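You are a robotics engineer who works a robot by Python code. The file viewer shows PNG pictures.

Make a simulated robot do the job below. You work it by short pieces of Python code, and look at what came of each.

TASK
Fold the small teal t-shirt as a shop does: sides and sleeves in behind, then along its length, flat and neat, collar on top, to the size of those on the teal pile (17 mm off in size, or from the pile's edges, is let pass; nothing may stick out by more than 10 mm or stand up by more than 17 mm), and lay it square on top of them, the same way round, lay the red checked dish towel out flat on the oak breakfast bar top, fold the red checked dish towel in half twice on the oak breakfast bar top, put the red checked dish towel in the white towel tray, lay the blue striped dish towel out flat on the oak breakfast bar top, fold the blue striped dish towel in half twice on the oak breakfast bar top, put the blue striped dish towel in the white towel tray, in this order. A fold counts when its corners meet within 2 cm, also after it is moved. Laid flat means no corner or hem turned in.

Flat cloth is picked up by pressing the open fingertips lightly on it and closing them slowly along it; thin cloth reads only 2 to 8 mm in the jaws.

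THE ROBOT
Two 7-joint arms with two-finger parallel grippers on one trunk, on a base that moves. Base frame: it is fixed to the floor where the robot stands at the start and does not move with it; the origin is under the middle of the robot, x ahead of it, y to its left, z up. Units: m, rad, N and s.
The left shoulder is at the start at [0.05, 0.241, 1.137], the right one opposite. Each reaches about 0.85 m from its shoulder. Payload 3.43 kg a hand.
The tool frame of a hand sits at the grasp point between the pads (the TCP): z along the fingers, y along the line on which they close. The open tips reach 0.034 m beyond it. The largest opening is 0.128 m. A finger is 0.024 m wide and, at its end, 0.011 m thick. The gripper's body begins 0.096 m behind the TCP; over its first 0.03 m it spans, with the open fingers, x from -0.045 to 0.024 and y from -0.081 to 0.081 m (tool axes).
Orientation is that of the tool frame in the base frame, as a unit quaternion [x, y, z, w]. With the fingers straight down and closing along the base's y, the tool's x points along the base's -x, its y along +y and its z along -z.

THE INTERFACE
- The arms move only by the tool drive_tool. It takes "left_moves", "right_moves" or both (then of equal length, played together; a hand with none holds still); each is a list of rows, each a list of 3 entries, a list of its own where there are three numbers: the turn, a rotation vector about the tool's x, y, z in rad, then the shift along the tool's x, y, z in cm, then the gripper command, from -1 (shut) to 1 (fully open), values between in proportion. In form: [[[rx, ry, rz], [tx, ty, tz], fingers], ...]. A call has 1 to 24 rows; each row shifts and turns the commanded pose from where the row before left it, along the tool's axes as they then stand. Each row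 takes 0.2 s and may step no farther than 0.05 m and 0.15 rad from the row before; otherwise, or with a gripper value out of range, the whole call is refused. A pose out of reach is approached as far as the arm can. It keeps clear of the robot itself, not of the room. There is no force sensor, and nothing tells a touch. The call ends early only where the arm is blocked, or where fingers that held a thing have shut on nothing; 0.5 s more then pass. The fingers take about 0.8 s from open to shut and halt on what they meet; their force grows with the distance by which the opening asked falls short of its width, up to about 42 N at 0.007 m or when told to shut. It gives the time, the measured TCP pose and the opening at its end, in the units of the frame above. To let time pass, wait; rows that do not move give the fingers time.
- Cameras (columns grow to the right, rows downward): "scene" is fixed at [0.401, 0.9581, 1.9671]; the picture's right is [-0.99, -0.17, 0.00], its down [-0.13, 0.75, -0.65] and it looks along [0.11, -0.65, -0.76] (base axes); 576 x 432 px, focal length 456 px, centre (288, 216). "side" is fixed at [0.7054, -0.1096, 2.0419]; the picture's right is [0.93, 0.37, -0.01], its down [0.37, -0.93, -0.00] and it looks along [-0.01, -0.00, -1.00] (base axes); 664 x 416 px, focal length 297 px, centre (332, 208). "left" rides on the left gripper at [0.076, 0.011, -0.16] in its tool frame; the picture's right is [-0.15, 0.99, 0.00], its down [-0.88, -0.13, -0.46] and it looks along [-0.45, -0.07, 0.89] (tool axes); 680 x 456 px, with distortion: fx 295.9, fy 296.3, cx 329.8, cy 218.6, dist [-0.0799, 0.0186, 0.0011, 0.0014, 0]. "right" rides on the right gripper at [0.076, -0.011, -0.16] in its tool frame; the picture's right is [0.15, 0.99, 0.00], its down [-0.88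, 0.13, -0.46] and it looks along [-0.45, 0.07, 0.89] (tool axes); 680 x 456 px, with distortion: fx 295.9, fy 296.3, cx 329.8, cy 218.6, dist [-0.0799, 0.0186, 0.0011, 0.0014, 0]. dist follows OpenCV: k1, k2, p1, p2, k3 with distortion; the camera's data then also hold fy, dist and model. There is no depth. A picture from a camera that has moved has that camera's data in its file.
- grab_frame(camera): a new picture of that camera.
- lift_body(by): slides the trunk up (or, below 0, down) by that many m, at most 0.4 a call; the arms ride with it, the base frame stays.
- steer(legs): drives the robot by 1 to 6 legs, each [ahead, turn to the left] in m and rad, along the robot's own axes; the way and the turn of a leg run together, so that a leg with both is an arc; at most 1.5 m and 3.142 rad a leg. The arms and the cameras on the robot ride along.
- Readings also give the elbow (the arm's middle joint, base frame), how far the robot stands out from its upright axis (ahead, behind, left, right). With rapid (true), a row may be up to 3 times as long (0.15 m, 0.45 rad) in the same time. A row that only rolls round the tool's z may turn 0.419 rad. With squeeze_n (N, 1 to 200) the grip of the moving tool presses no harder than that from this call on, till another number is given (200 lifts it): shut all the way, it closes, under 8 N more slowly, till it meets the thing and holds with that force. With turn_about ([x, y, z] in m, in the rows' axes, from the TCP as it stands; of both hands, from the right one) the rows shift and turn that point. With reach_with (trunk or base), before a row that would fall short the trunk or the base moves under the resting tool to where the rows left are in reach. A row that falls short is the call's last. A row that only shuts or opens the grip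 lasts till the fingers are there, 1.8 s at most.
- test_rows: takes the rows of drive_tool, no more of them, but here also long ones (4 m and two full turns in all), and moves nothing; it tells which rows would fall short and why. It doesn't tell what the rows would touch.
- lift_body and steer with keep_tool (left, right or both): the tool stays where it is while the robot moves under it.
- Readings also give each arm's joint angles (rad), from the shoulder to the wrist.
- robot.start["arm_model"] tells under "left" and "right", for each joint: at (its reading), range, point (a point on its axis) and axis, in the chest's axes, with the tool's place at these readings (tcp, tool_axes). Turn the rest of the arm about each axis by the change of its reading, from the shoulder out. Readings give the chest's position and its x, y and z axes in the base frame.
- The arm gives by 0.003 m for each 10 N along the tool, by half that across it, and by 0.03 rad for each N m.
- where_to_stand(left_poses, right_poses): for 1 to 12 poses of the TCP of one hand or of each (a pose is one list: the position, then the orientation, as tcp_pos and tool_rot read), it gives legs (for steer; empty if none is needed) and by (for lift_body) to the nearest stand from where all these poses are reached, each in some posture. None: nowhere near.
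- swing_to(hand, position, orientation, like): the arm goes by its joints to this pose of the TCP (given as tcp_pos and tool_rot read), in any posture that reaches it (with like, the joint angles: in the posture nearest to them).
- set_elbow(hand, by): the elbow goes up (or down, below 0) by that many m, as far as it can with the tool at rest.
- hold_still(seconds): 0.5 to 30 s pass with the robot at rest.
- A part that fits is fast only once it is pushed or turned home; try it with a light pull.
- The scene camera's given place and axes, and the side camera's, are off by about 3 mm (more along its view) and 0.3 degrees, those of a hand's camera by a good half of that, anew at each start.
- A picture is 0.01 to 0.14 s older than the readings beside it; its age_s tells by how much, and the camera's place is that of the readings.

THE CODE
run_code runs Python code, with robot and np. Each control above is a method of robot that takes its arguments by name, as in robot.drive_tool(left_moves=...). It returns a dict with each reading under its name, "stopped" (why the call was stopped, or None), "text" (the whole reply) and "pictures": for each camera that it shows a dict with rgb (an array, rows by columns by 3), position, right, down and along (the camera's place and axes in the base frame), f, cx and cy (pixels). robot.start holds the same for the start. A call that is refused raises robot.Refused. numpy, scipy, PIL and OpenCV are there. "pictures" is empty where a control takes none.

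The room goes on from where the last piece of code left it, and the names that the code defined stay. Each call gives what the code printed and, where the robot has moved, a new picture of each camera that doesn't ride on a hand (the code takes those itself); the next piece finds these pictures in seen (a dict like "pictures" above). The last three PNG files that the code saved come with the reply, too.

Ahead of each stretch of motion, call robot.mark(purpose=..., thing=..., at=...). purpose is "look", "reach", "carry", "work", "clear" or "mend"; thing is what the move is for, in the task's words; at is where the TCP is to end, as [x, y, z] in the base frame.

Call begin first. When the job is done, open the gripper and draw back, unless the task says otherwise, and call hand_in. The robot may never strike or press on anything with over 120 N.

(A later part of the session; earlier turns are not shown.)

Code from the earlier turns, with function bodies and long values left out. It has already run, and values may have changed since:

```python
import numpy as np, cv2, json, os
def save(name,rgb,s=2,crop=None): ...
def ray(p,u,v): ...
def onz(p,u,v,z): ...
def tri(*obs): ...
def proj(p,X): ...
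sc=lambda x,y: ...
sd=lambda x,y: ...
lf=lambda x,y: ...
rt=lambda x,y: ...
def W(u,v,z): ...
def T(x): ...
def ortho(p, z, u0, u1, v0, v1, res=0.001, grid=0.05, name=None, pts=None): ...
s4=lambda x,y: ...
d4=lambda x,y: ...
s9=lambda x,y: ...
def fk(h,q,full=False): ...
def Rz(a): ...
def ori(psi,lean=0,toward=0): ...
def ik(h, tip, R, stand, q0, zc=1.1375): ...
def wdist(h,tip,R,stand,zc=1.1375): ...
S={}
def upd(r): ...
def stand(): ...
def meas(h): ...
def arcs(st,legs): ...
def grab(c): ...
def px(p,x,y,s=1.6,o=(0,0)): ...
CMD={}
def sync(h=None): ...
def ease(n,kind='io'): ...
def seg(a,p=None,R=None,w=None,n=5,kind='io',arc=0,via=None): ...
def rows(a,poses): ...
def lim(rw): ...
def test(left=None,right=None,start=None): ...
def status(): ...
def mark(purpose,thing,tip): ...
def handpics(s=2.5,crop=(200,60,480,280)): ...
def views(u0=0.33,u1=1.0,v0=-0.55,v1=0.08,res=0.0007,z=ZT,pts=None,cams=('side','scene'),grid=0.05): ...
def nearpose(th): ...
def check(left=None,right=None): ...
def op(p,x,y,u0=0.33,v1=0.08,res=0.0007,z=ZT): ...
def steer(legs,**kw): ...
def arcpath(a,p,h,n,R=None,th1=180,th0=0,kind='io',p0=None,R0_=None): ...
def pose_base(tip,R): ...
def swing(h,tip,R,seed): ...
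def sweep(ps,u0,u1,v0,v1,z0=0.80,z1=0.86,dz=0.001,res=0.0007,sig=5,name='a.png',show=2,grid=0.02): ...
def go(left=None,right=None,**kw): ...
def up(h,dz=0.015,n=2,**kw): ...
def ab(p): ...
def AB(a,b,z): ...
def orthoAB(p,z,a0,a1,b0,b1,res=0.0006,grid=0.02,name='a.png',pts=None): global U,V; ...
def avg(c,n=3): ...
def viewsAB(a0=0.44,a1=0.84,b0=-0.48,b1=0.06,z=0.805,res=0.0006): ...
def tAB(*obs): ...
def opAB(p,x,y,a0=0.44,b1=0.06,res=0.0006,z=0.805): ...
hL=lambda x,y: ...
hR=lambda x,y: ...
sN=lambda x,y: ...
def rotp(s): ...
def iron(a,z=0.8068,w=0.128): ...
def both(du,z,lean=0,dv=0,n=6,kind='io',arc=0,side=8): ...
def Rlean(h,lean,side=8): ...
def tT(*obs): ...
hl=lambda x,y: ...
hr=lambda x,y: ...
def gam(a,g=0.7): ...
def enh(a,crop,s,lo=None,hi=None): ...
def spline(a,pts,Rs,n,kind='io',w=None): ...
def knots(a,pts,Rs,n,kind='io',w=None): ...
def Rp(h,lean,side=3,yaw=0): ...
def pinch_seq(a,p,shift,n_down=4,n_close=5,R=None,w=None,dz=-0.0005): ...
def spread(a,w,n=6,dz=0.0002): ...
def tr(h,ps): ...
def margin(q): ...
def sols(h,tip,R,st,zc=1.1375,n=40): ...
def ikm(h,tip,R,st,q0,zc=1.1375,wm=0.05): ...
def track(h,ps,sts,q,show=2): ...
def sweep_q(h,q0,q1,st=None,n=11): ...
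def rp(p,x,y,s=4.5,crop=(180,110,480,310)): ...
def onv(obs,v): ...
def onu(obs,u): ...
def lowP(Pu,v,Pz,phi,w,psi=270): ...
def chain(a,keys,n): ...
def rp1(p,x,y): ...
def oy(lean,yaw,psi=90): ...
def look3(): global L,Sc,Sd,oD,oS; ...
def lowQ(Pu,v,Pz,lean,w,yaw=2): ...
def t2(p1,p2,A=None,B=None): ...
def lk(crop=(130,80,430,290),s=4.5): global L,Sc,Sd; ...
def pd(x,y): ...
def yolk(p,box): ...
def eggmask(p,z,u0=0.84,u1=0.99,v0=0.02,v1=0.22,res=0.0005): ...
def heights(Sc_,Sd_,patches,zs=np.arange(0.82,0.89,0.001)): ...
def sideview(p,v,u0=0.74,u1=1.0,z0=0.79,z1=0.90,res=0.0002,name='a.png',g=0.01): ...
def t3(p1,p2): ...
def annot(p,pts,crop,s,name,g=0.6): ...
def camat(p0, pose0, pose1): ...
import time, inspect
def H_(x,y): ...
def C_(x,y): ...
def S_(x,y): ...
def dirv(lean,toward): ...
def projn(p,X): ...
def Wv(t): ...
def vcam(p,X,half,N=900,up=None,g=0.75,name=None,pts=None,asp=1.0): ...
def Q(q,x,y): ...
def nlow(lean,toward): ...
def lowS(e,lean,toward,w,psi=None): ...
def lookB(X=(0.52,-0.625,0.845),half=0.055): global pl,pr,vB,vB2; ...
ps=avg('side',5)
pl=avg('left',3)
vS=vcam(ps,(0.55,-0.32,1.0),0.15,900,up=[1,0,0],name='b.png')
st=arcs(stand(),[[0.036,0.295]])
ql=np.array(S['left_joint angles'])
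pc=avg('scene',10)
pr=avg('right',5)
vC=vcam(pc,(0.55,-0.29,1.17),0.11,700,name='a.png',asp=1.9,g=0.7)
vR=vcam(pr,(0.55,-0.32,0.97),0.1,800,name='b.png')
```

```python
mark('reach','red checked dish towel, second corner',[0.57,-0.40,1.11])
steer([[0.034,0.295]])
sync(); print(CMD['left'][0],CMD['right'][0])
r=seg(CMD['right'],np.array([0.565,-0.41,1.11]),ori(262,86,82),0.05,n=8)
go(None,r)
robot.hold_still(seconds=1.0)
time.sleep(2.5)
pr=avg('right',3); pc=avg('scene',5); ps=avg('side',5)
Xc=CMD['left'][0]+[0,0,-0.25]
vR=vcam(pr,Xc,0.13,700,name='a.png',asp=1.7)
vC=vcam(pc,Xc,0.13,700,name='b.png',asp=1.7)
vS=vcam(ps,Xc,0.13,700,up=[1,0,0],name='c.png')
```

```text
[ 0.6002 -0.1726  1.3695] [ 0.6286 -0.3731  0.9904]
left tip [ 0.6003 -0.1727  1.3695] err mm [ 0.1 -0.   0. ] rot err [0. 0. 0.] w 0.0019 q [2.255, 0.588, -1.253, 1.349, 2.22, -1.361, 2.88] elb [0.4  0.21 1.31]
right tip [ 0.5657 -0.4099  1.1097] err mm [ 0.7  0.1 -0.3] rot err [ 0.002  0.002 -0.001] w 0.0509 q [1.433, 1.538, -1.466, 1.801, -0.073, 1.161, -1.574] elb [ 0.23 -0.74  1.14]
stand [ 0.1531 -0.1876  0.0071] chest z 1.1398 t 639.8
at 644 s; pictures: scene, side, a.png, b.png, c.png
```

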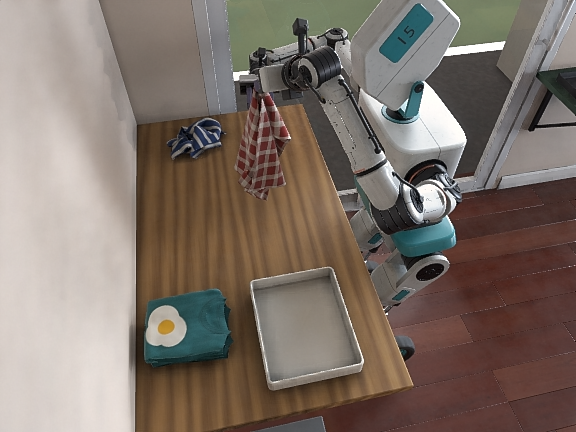

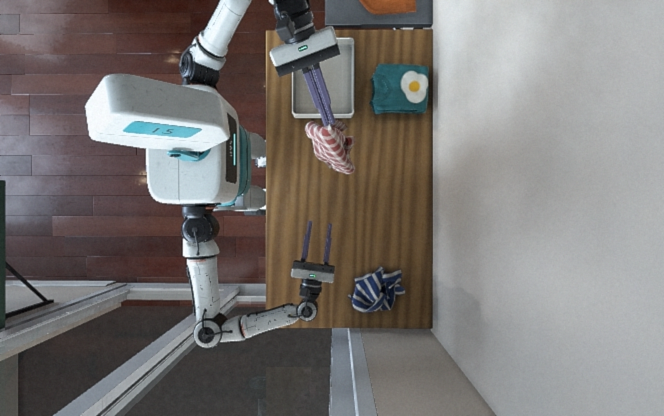

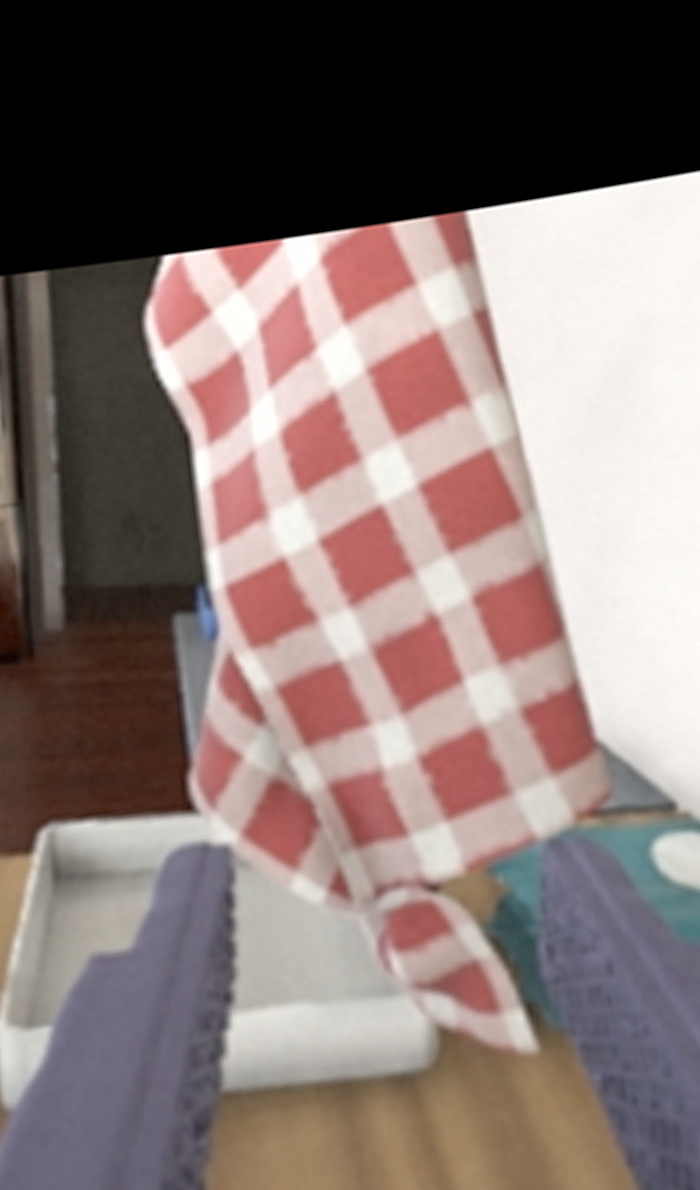

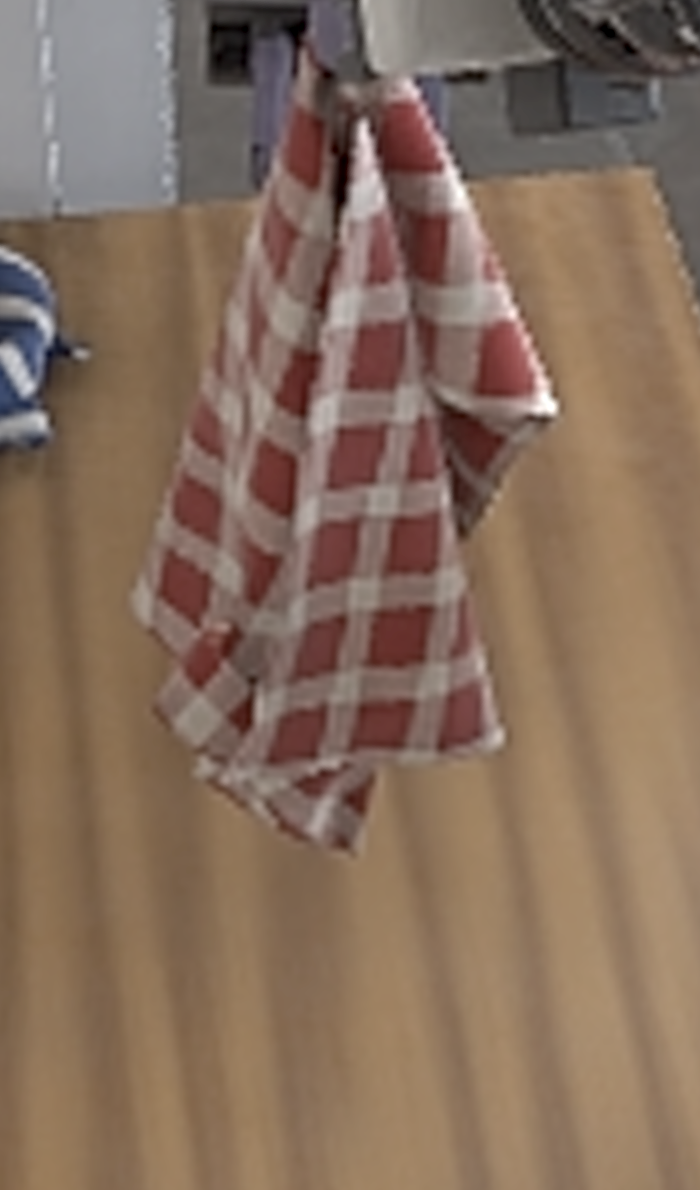

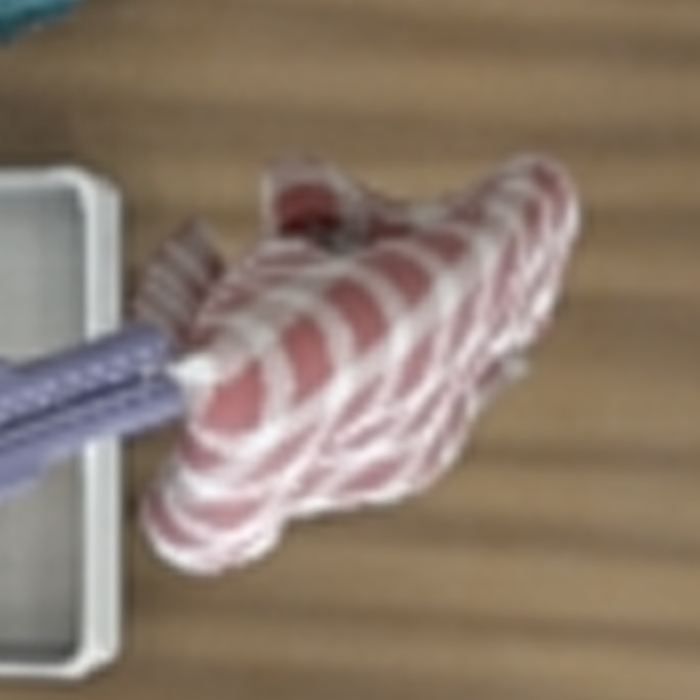

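```python
Cs=dict(A=(502,742),Dq=(355,852),b1=(200,768),b2=(157,712),b3=(135,600),k=(555,412),k2=(430,390))
Rs_=dict(c=(537,1050),e=(195,790),f=(608,795),n=(370,905),k=(148,320))
Ss=dict(c=(520,362),b1=(195,225),b2=(275,165),b3=(545,160),k=(170,555))
for a_,x in Cs.items():
    for b_,y in Rs_.items():
        X,e_=tT(Q(vC,*x),Q(vR,*y))
        if max(e_)<0.008: print('scene',a_,'right',b_,X,e_,np.linalg.norm(X-CMD['left'][0]).round(3))
    for b_,y in Ss.items():
        X,e_=tT(Q(vC,*x),Q(vS,*y))
        if max(e_)<0.006: print('scene',a_,'side',b_,X,e_,np.linalg.norm(X-CMD['left'][0]).round(3))
for a_,x in Rs_.items():
    for b_,y in Ss.items():
        X,e_=tT(Q(vR,*x),Q(vS,*y))
        if max(e_)<0.006: print('right',a_,'side',b_,X,e_,np.linalg.norm(X-CMD['left'][0]).round(3))
pl=avg('left',3)
vR2=vcam(pr,[0.61,-0.2,1.0],0.09,900,name='a.png')
save('b.png',gam(pl['rgb'],0.8),1.6)
```

```text
scene A right e [ 0.542  -0.163   1.0436] [0.0003, 0.0003] 0.331
scene Dq right n [ 0.6048 -0.1629  0.9913] [0.0051, 0.0051] 0.378
scene Dq side c [ 0.5926 -0.2109  0.9382] [0.0, 0.0] 0.433
scene b1 right c [ 0.6542 -0.2388  0.9689] [0.0007, 0.0007] 0.41
scene b1 side b2 [ 0.6668 -0.1333  1.0771] [0.005, 0.005] 0.302
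scene b2 side b2 [ 0.6733 -0.1398  1.1008] [0.0029, 0.0029] 0.28
scene b2 side b3 [ 0.6735 -0.2311  1.0117] [0.0029, 0.0029] 0.37
scene b3 right f [ 0.6758 -0.2429  1.0624] [0.0004, 0.0004] 0.324
scene b3 side b3 [ 0.6747 -0.2386  1.0664] [0.0017, 0.0017] 0.319
scene k right k [ 0.5304 -0.1488  1.2193] [0.0011, 0.0011] 0.167
scene k side k [ 0.5341 -0.1349  1.2307] [0.0005, 0.0005] 0.158
scene k2 right e [ 0.542  -0.3144  1.0975] [0.0051, 0.0051] 0.312
right f side b3 [ 0.6752 -0.2385  1.0609] [0.0019, 0.0019] 0.324
right n side c [ 0.5964 -0.2229  1.0203] [0.0023, 0.0023] 0.353
right k side k [ 0.531  -0.1318  1.2203] [0.0016, 0.0016] 0.169
at 644 s; pictures: a.png, b.png
```

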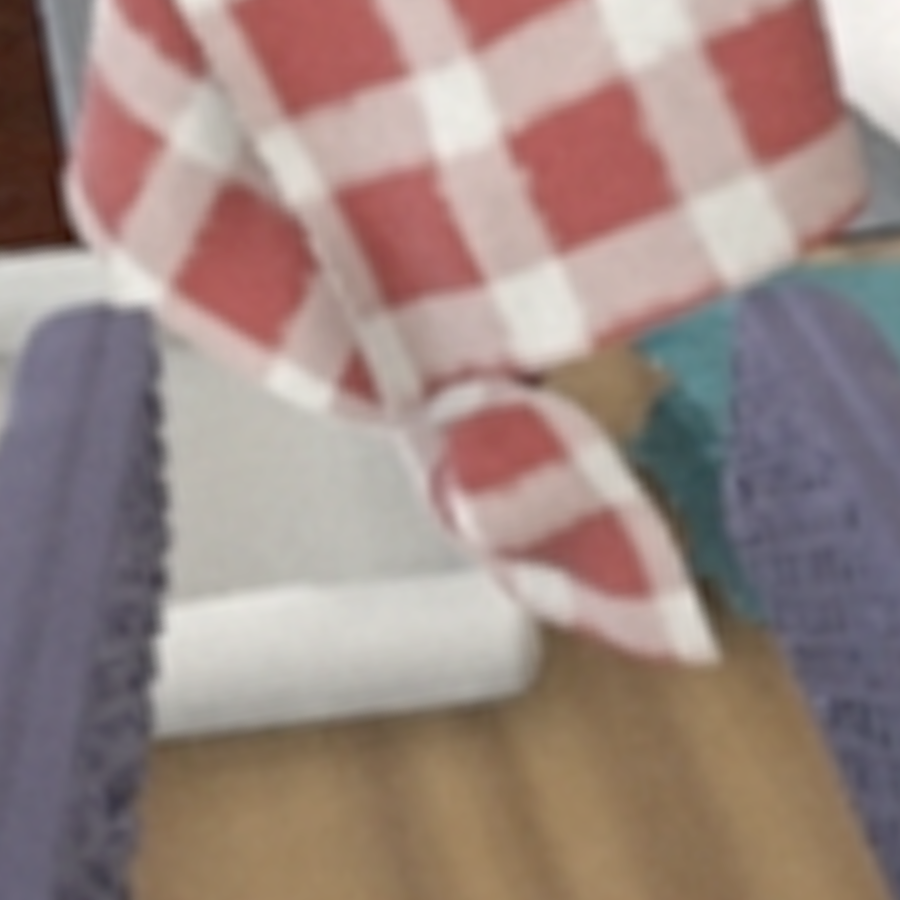

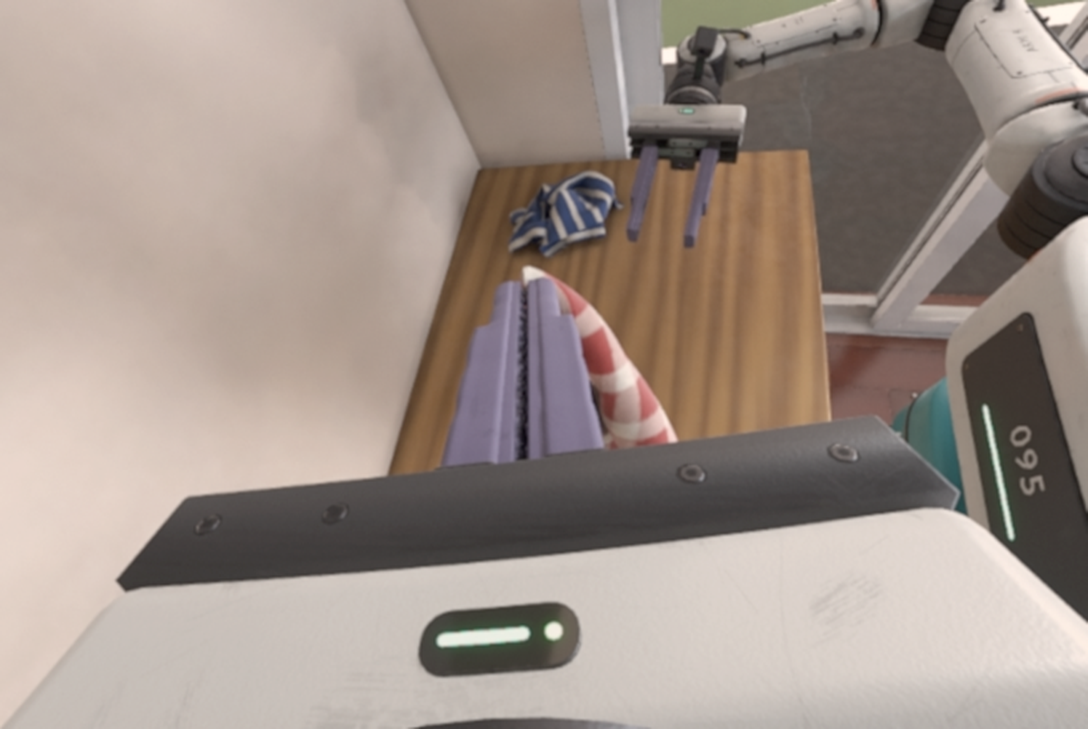

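```python
pr=avg('right',4); pc=avg('scene',6); ps=avg('side',6)
Xc=CMD['left'][0]+[0,0,-0.25]
vR=vcam(pr,[0.56,-0.17,1.05],0.07,800,name='a.png')
vC=vcam(pc,[0.58,-0.16,1.05],0.09,800,name='b.png')
B0=CMD['left'][0].copy(); A0=np.array([0.542,-0.163,1.0436])
for tipx,yw in [([0.70,-0.19,1.32],15),([0.70,-0.19,1.32],25),([0.70,-0.19,1.32],35),([0.69,-0.22,1.32],25),([0.69,-0.22,1.32],35)]:
    Rl_=Rz(np.radians(yw))@CMD['left'][1]
    l=seg(CMD['left'],np.array(tipx),Rl_,0,n=8)
    An=np.array(tipx)+Rz(np.radians(yw))@(A0-B0)
    print(tipx,yw,An.round(3),check(l,None)[:160])
```

```text
[0.7, -0.19, 1.32] 15 [ 0.641 -0.196  0.994] every row is in reach
[0.7, -0.19, 1.32] 25 [ 0.643 -0.206  0.994] every row is in reach
[0.7, -0.19, 1.32] 35 [ 0.647 -0.216  0.994] every row is in reach
[0.69, -0.22, 1.32] 25 [ 0.633 -0.236  0.994] every row is in reach
[0.69, -0.22, 1.32] 35 [ 0.637 -0.246  0.994] left hand would fall short: row 8 (row 8: joint 1, 5, 7 at its end (1 is at the shoulder); short by 0.009 m and 0.052 rad; another posture of the arm reaches th
at 644 s; pictures: scene, side, a.png, b.png
```

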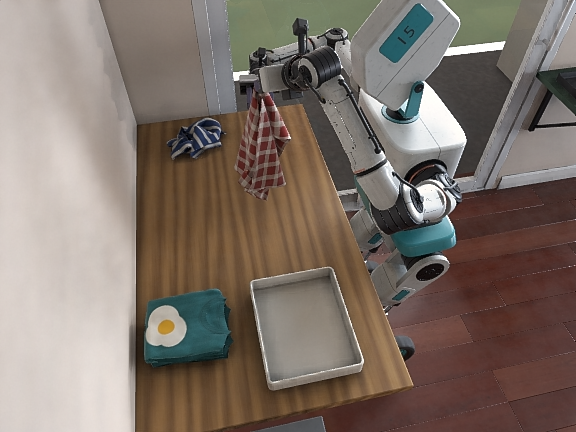

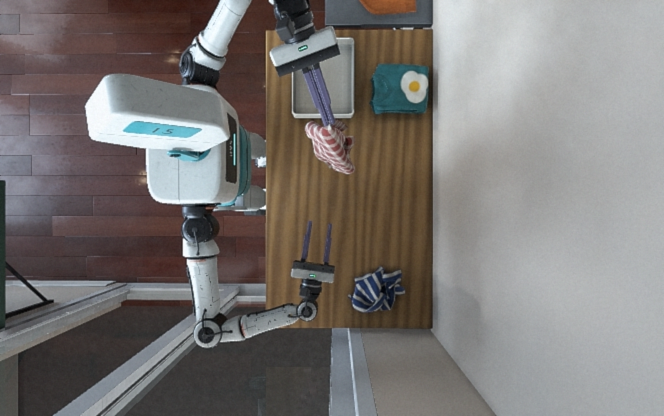

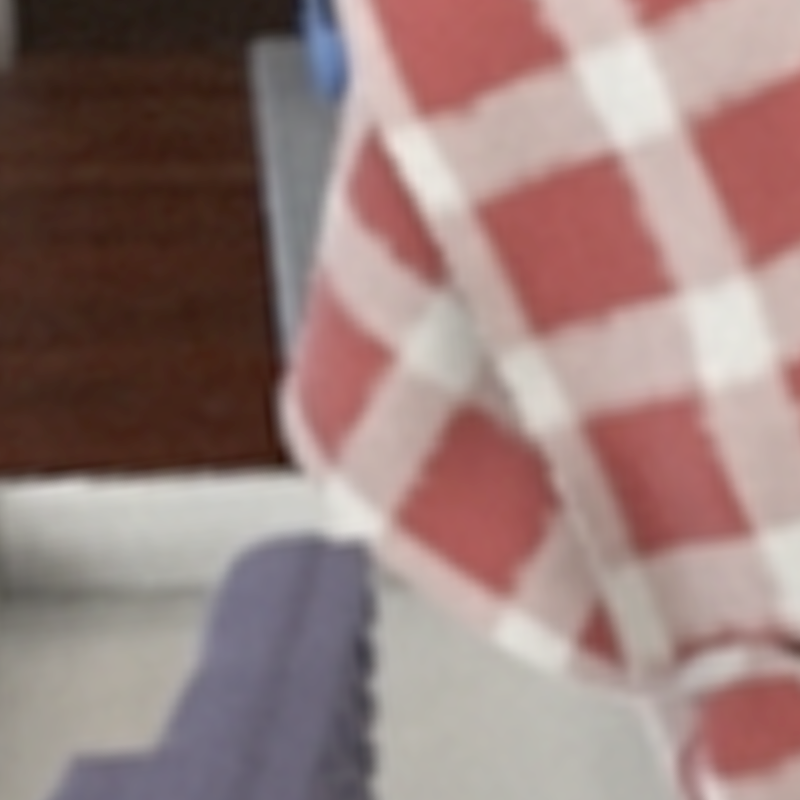

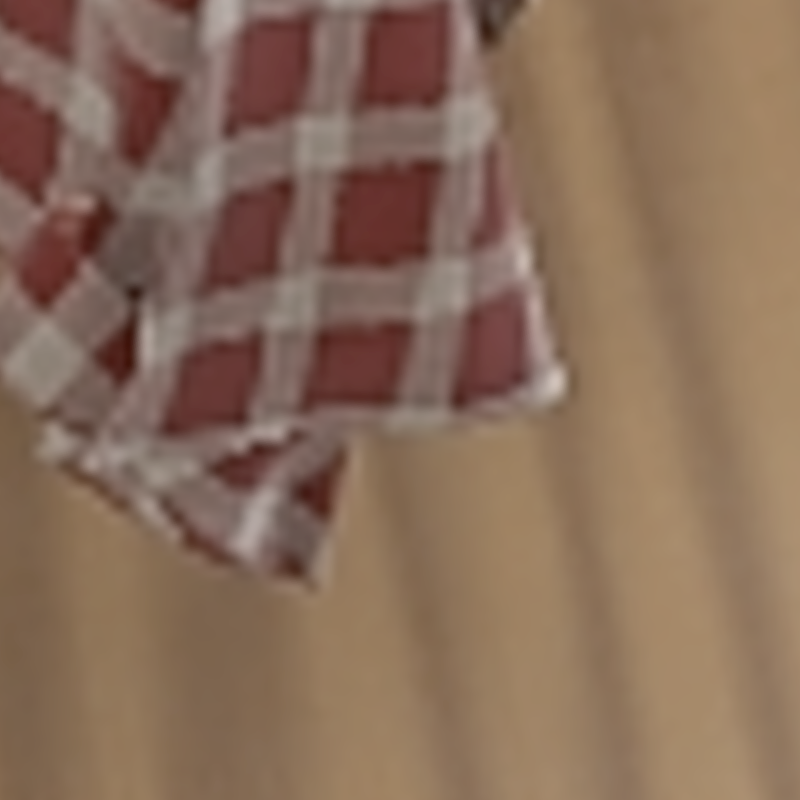

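```python
pr=avg('right',8); pc=avg('scene',12); ps=avg('side',12)
X=[0.61,-0.19,1.0]
vR=vcam(pr,X,0.09,900,name='a.png')
vC=vcam(pc,X,0.09,900,name='b.png',g=0.6)
vS=vcam(ps,X,0.12,900,up=[1,0,0],name='c.png')
```

```text
at 644 s; pictures: a.png, b.png, c.png
```

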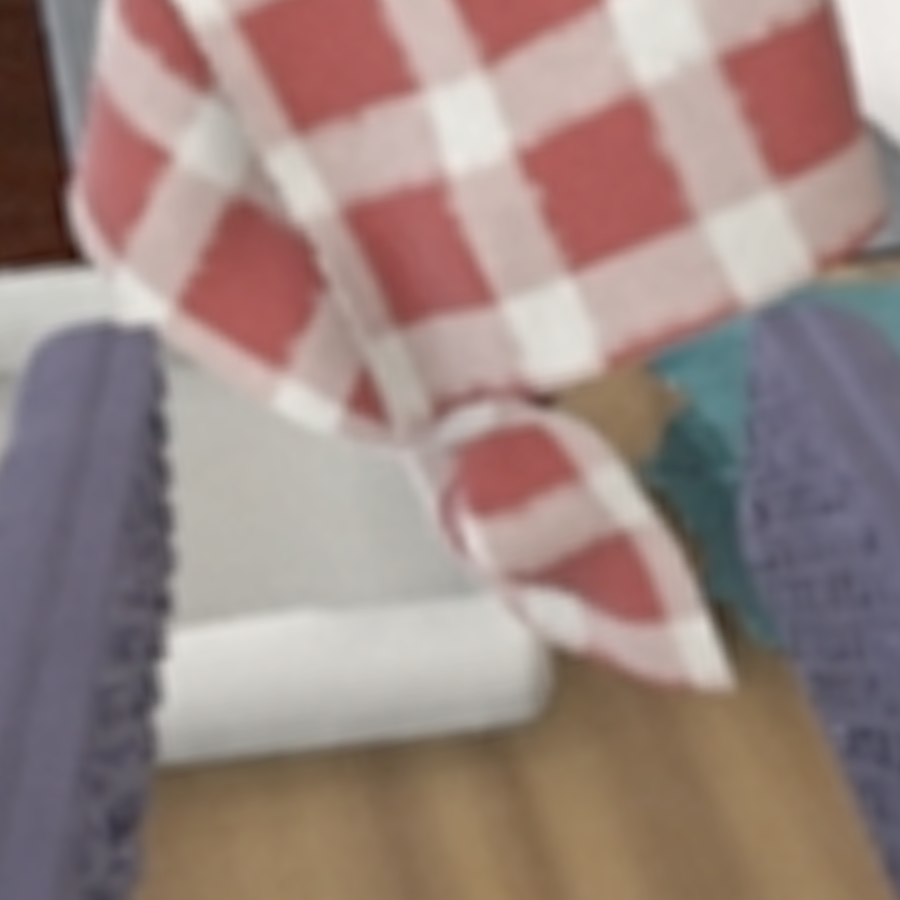

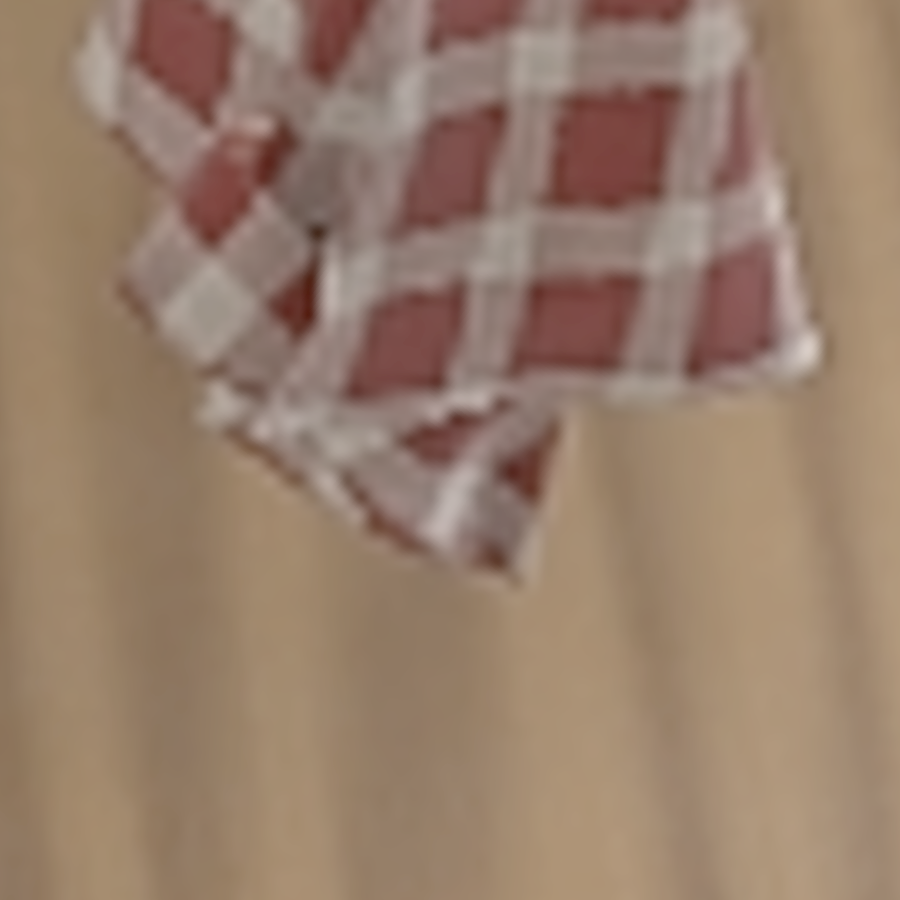

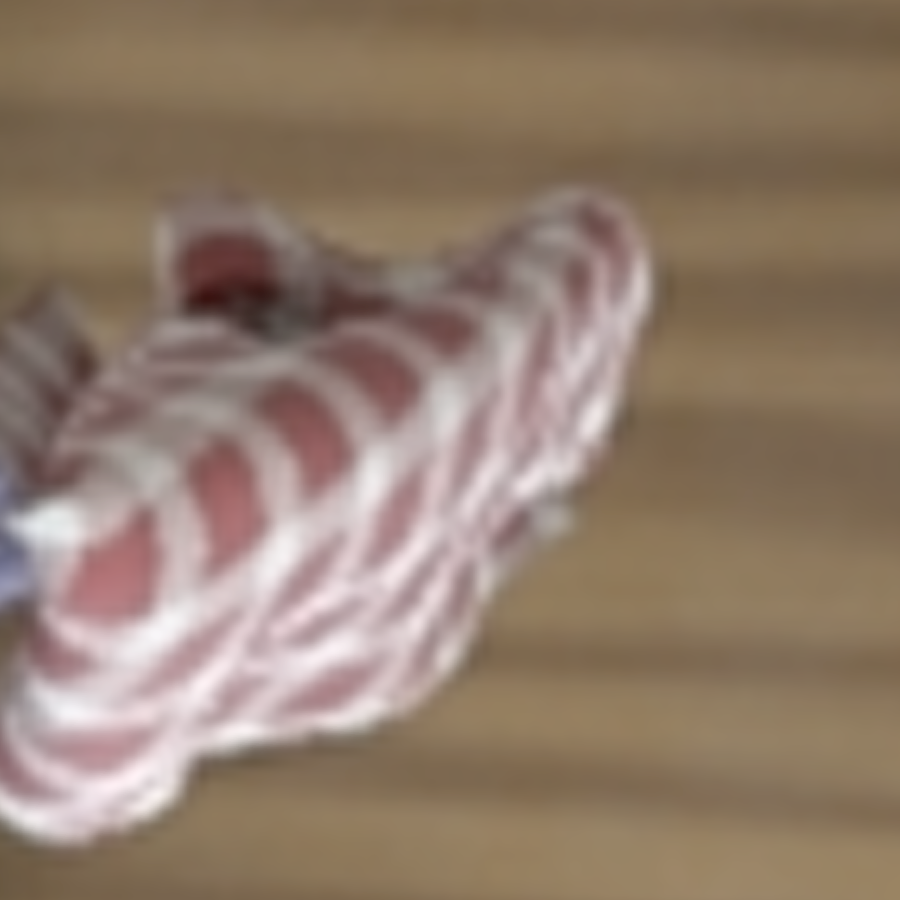

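```python
print('C',tT(Q(vR,732,688),Q(vC,205,405)))
print('w1',tT(Q(vR,550,620),Q(vC,335,492)))
print('bend',tT(Q(vR,450,510),Q(vC,520,580)))
print('bend',tT(Q(vR,500,590),Q(vC,440,550)))
print('bend',tT(Q(vR,500,590),Q(vC,520,580)))
print('D',tT(Q(vR,420,430),Q(vS,560,515)))
print('A',tT(Q(vC,262,425),Q(vS,55,290)))
print('e',tT(Q(vC,812,360),Q(vR,80,215)))
for zz in (0.95,0.97,0.99,1.01):
    print(zz,T(onz(vR,615,490,zz)).round(3),np.round(projn(vC,onz(vR,615,490,zz))),T(onz(vR,480,410,zz)).round(3),np.round(projn(vC,onz(vR,480,410,zz))))
```

```text
C (array([ 0.6549, -0.2394,  0.9688]), [0.0001, 0.0001])
w1 (array([ 0.6289, -0.2094,  0.9699]), [0.0024, 0.0024])
bend (array([ 0.6055, -0.1743,  0.9787]), [0.0076, 0.0076])
bend (array([ 0.6157, -0.1931,  0.9688]), [0.004, 0.004])
bend (array([ 0.6085, -0.1873,  0.966 ]), [0.0124, 0.0124])
D (array([ 0.5954, -0.2231,  1.0212]), [0.0023, 0.0023])
A (array([ 0.6522, -0.1079,  1.0963]), [0.0026, 0.0026])
e (array([ 0.5422, -0.1622,  1.0447]), [0.0009, 0.0009])
0.95 [ 0.665 -0.118  0.95 ] [219. 912.] [ 0.643 -0.067  0.95 ] [ 362. 1104.]
0.97 [ 0.654 -0.156  0.97 ] [252. 695.] [ 0.634 -0.109  0.97 ] [383. 865.]
0.99 [ 0.643 -0.195  0.99 ] [283. 483.] [ 0.624 -0.151  0.99 ] [402. 632.]
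1.01 [ 0.632 -0.233  1.01 ] [315. 275.] [ 0.615 -0.194  1.01 ] [421. 404.]
at 644 s; pictures: none, as the robot has not moved
```

```python
A0=np.array([0.6522,-0.1079,1.0963])
for tipx,yw,ln_ in [([0.47,-0.16,1.28],-85,55),([0.47,-0.16,1.28],-70,55),([0.47,-0.16,1.28],-85,40),([0.48,-0.16,1.28],-100,30),([0.49,-0.16,1.28],-85,30),([0.48,-0.12,1.27],-90,45)]:
    Rl_=ori(102+yw,ln_,292+yw)
    l=seg(CMD['left'],np.array(tipx),Rl_,0,n=12)
    An=np.array(tipx)+Rz(np.radians(yw))@(A0-B0)
    q,e_,el=ik('left',np.array(tipx),Rl_,stand(),np.array([1.8,0.5,-1.2,1.0,2.2,-1.6,1.5]))
    print(tipx,yw,ln_,An.round(3),q.round(2),check(l,None)[:160])
```

```text
[0.47, -0.16, 1.28] -85 55 [ 0.539 -0.206  1.007] [ 1.98  0.31 -1.26  1.07  2.84 -1.99  1.76] left hand would fall short: row 11, 12 (row 11: joint 5, 6 at its end (1 is at the shoulder); short by 0.009 m and 0.105 rad; the last pose is in reach with the
[0.47, -0.16, 1.28] -70 55 [ 0.549 -0.187  1.007] [ 1.94  0.4  -1.13  1.18  2.74 -1.89  1.98] every row is in reach
[0.47, -0.16, 1.28] -85 40 [ 0.539 -0.206  1.007] [ 2.24  0.29 -1.52  1.07  2.84 -1.99  1.6 ] left hand would fall short: row 11, 12 (row 11: joint 5, 6 at its end (1 is at the shoulder); short by 0.008 m and 0.122 rad; the last pose is in reach with the
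[0.48, -0.16, 1.28] -100 30 [ 0.535 -0.222  1.007] [ 2.43  0.21 -1.75  1.06  2.84 -1.99  1.21] left hand would fall short: row 9, 10, 11, 12 (row 9: joint 5, 6 at its end (1 is at the shoulder); short by 0.013 m and 0.209 rad; no clear posture reaches the
[0.49, -0.16, 1.28] -85 30 [ 0.559 -0.206  1.007] [ 2.41  0.23 -1.74  1.01  2.84 -1.99  1.42] left hand would fall short: row 10, 11, 12 (row 10: joint 5, 6 at its end (1 is at the shoulder); short by 0.007 m and 0.105 rad; the last pose is in reach with
[0.48, -0.12, 1.27] -90 45 [ 0.545 -0.172  0.997] [ 2.16  0.41 -1.5   1.16  2.84 -1.99  1.53] left hand would fall short: row 9, 10, 11, 12 (row 9: joint 5, 6 at its end (1 is at the shoulder); short by 0.004 m and 0.07 rad; no clear posture reaches the
at 644 s; pictures: scene, side
```

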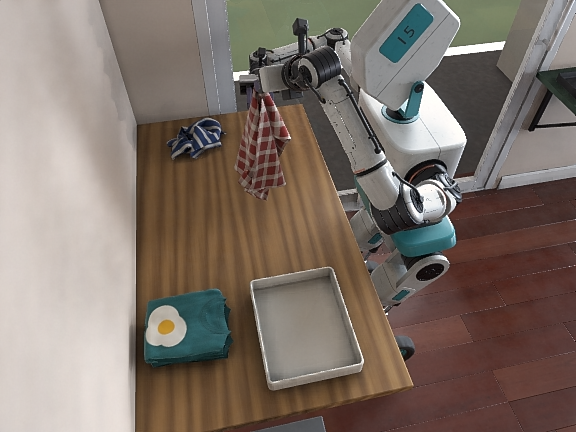

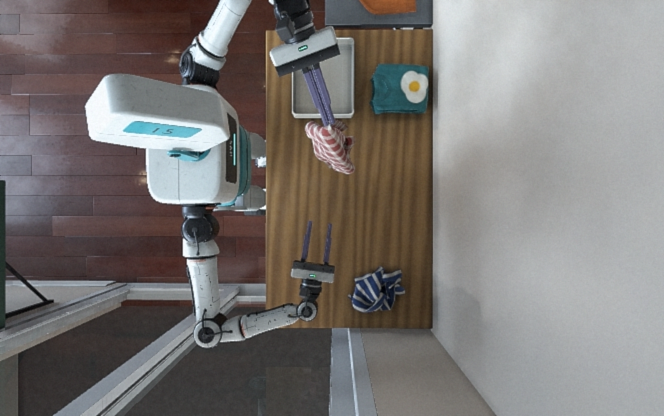

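```python
yw=-75
tipx=np.array([0.48,-0.15,1.28])
l=seg(CMD['left'],tipx,ori(102+yw,55,292+yw),0,n=14)
An=tipx+Rz(np.radians(yw))@(A0-B0)
r=seg(CMD['right'],An+np.array([0.045,-0.085,0.015]),ori(297,86,117),0.045,n=12)
r=[CMD['right']]*2+r
print(An,check(l,r))
mark('reach','red checked dish towel, corner',r[-1][0])
go(l,r)
time.sleep(3)
pr=avg('right',3); pc=avg('scene',6); ps=avg('side',6)
vR=vcam(pr,An,0.09,900,name='a.png',pts=[An])
vC=vcam(pc,An,0.12,900,name='b.png',g=0.6,pts=[An])
vS=vcam(ps,An,0.12,900,up=[1,0,0],name='c.png',pts=[An])
```

```text
[ 0.556  -0.1835  1.0068] every row is in reach
left tip [ 0.48   -0.1501  1.2798] err mm [-0.  -0.1 -0.2] rot err [0.003 0.001 0.   ] w 0.0019 q [1.955, 0.337, -1.183, 1.033, 2.763, -2.012, 1.871] elb [0.47 0.14 1.26]
right tip [ 0.6011 -0.2683  1.021 ] err mm [ 0.1  0.1 -0.7] rot err [-0.     0.001 -0.   ] w 0.045 q [1.377, 0.709, -1.562, 1.124, -0.159, 1.599, -1.744] elb [ 0.45 -0.61  1.09]
stand [ 0.1531 -0.1876  0.0071] chest z 1.1403 t 646.9
at 649 s; pictures: scene, side, a.png, b.png, c.png
```

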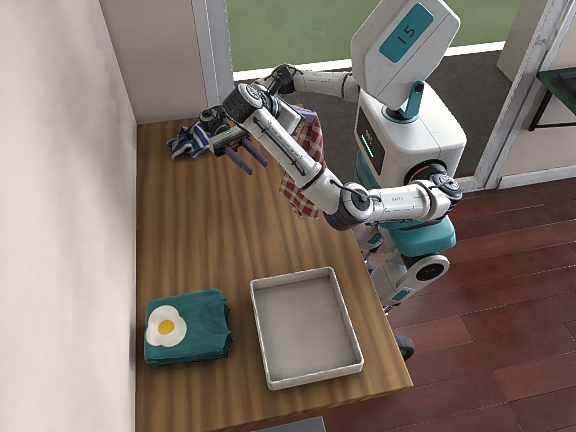

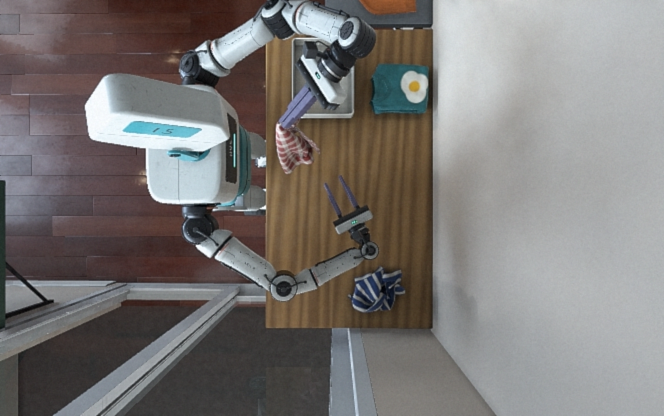

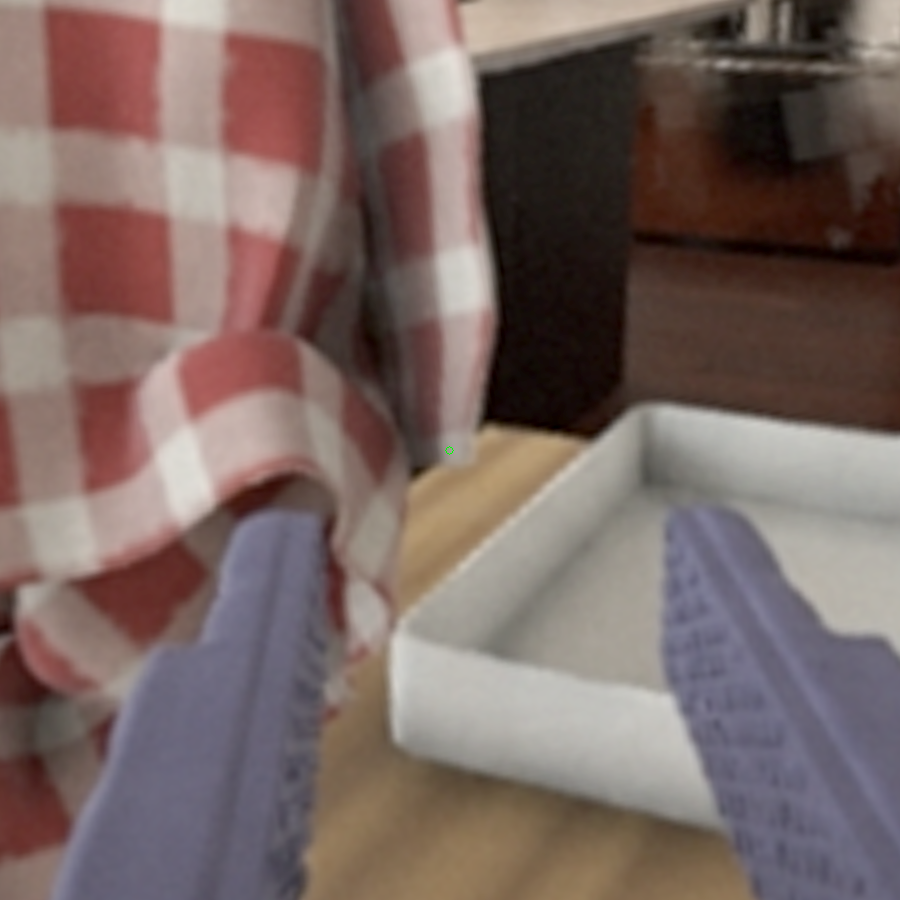

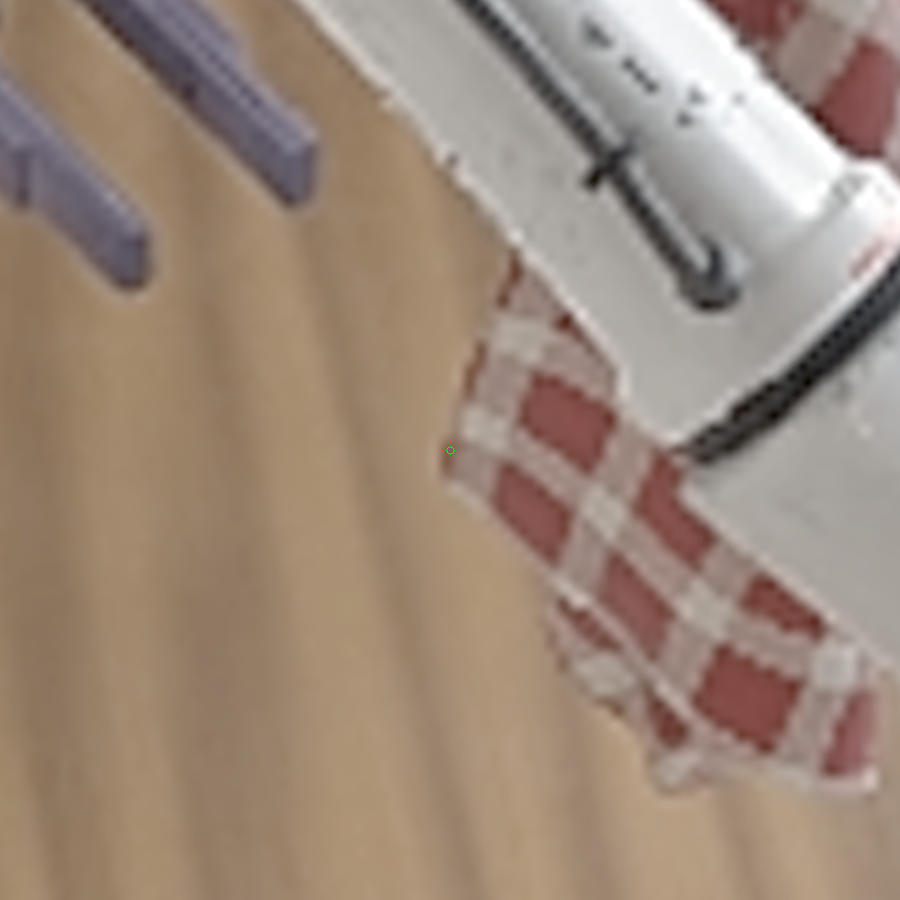

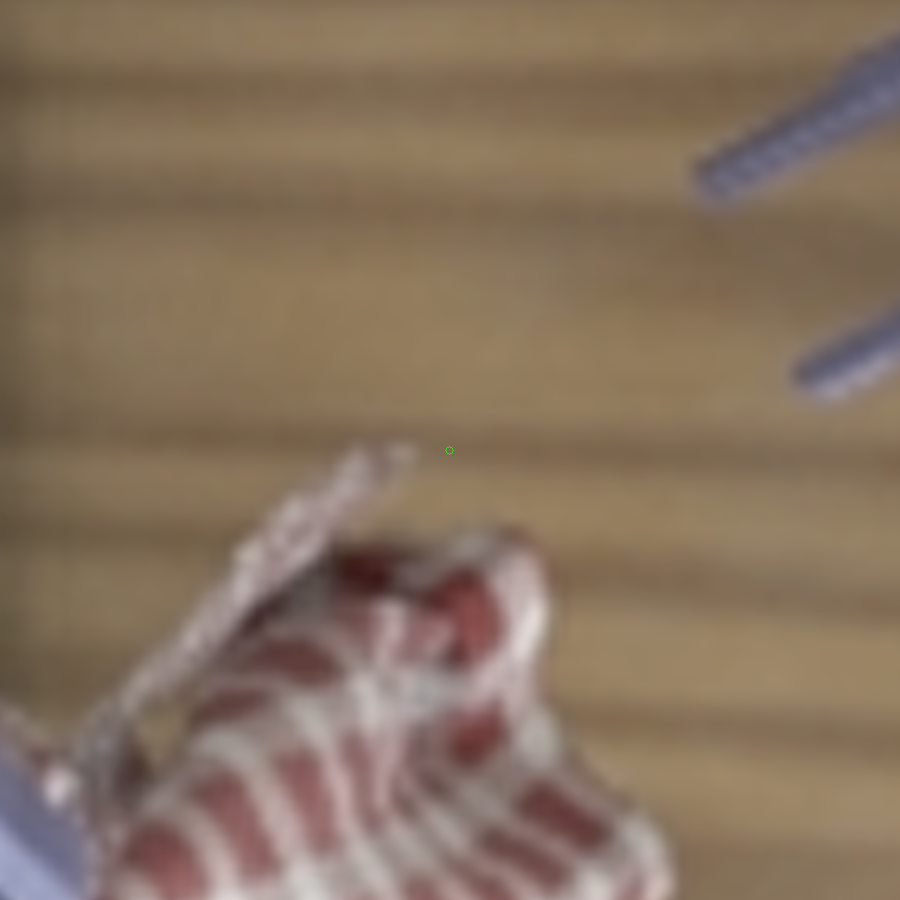

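```python
print('A',tT(Q(vR,470,460),Q(vC,445,470),Q(vS,415,452)))
print('hem1',tT(Q(vR,492,275),Q(vC,462,405)))
print('w1',tT(Q(vR,458,280),Q(vC,492,422)))
print('w2',tT(Q(vR,432,92),Q(vC,522,328)))
print('w1b',tT(Q(vR,375,345),Q(vC,600,515)))
print('b2',tT(Q(vR,300,468),Q(vS,535,545)))
print('b2top',tT(Q(vR,250,340),Q(vS,470,630)))
for x,y in [(415,452),(360,465),(300,530),(240,590)]: print(T(onz(vS,x,y,1.01)).round(4))
```

```text
A (array([ 0.557 , -0.1759,  1.0043]), [0.0019, 0.0026, 0.0029])
hem1 (array([ 0.5567, -0.1669,  1.0394]), [0.0009, 0.0009])
w1 (array([ 0.5485, -0.1632,  1.0363]), [0.0002, 0.0002])
w2 (array([ 0.5414, -0.1594,  1.0733]), [0.0007, 0.0007])
w1b (array([ 0.5217, -0.147 ,  1.0141]), [0.0016, 0.0016])
b2 (array([ 0.5323, -0.2055,  1.0066]), [0.0017, 0.0017])
b2top (array([ 0.5119, -0.1908,  1.0261]), [0.0024, 0.0024])
[ 0.5555 -0.1746  1.01  ]
[ 0.5519 -0.1596  1.01  ]
[ 0.5343 -0.1432  1.01  ]
[ 0.5179 -0.1267  1.01  ]
at 649 s; pictures: none, as the robot has not moved
```

```python
gA=np.array([0.5455,-0.155,1.013])
RA_=ori(308,82,128)
r=spline(CMD['right'],[gA-0.045*dirv(82,128)+[0.002,0.002,0],gA],[ori(305,83,125),RA_],8,w=[0.03,0.028])
print(check(None,r))
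go(None,r)
pr=avg('right',3); pc=avg('scene',4); ps=avg('side',4)
vR=vcam(pr,gA,0.06,800,name='a.png',pts=[gA])
vC=vcam(pc,gA,0.09,700,name='b.png',g=0.6,pts=[gA])
vS=vcam(ps,gA,0.09,700,up=[1,0,0],name='c.png',pts=[gA])
```

```text
every row is in reach
left tip [ 0.4801 -0.1499  1.2798] err mm [ 0.1  0.1 -0.2] rot err [ 0.003  0.003 -0.001] w 0.0019 q [1.957, 0.335, -1.182, 1.03, 2.763, -2.012, 1.873] elb [0.47 0.14 1.26]
right tip [ 0.5464 -0.1558  1.0127] err mm [ 0.9 -0.8 -0.3] rot err [-0.     0.003 -0.002] w 0.03 q [1.414, 0.494, -1.599, 1.232, -0.222, 1.459, -1.698] elb [ 0.48 -0.56  1.09]
stand [ 0.1531 -0.1876  0.0071] chest z 1.1393 t 651.8
at 652 s; pictures: scene, side, a.png, b.png, c.png
```

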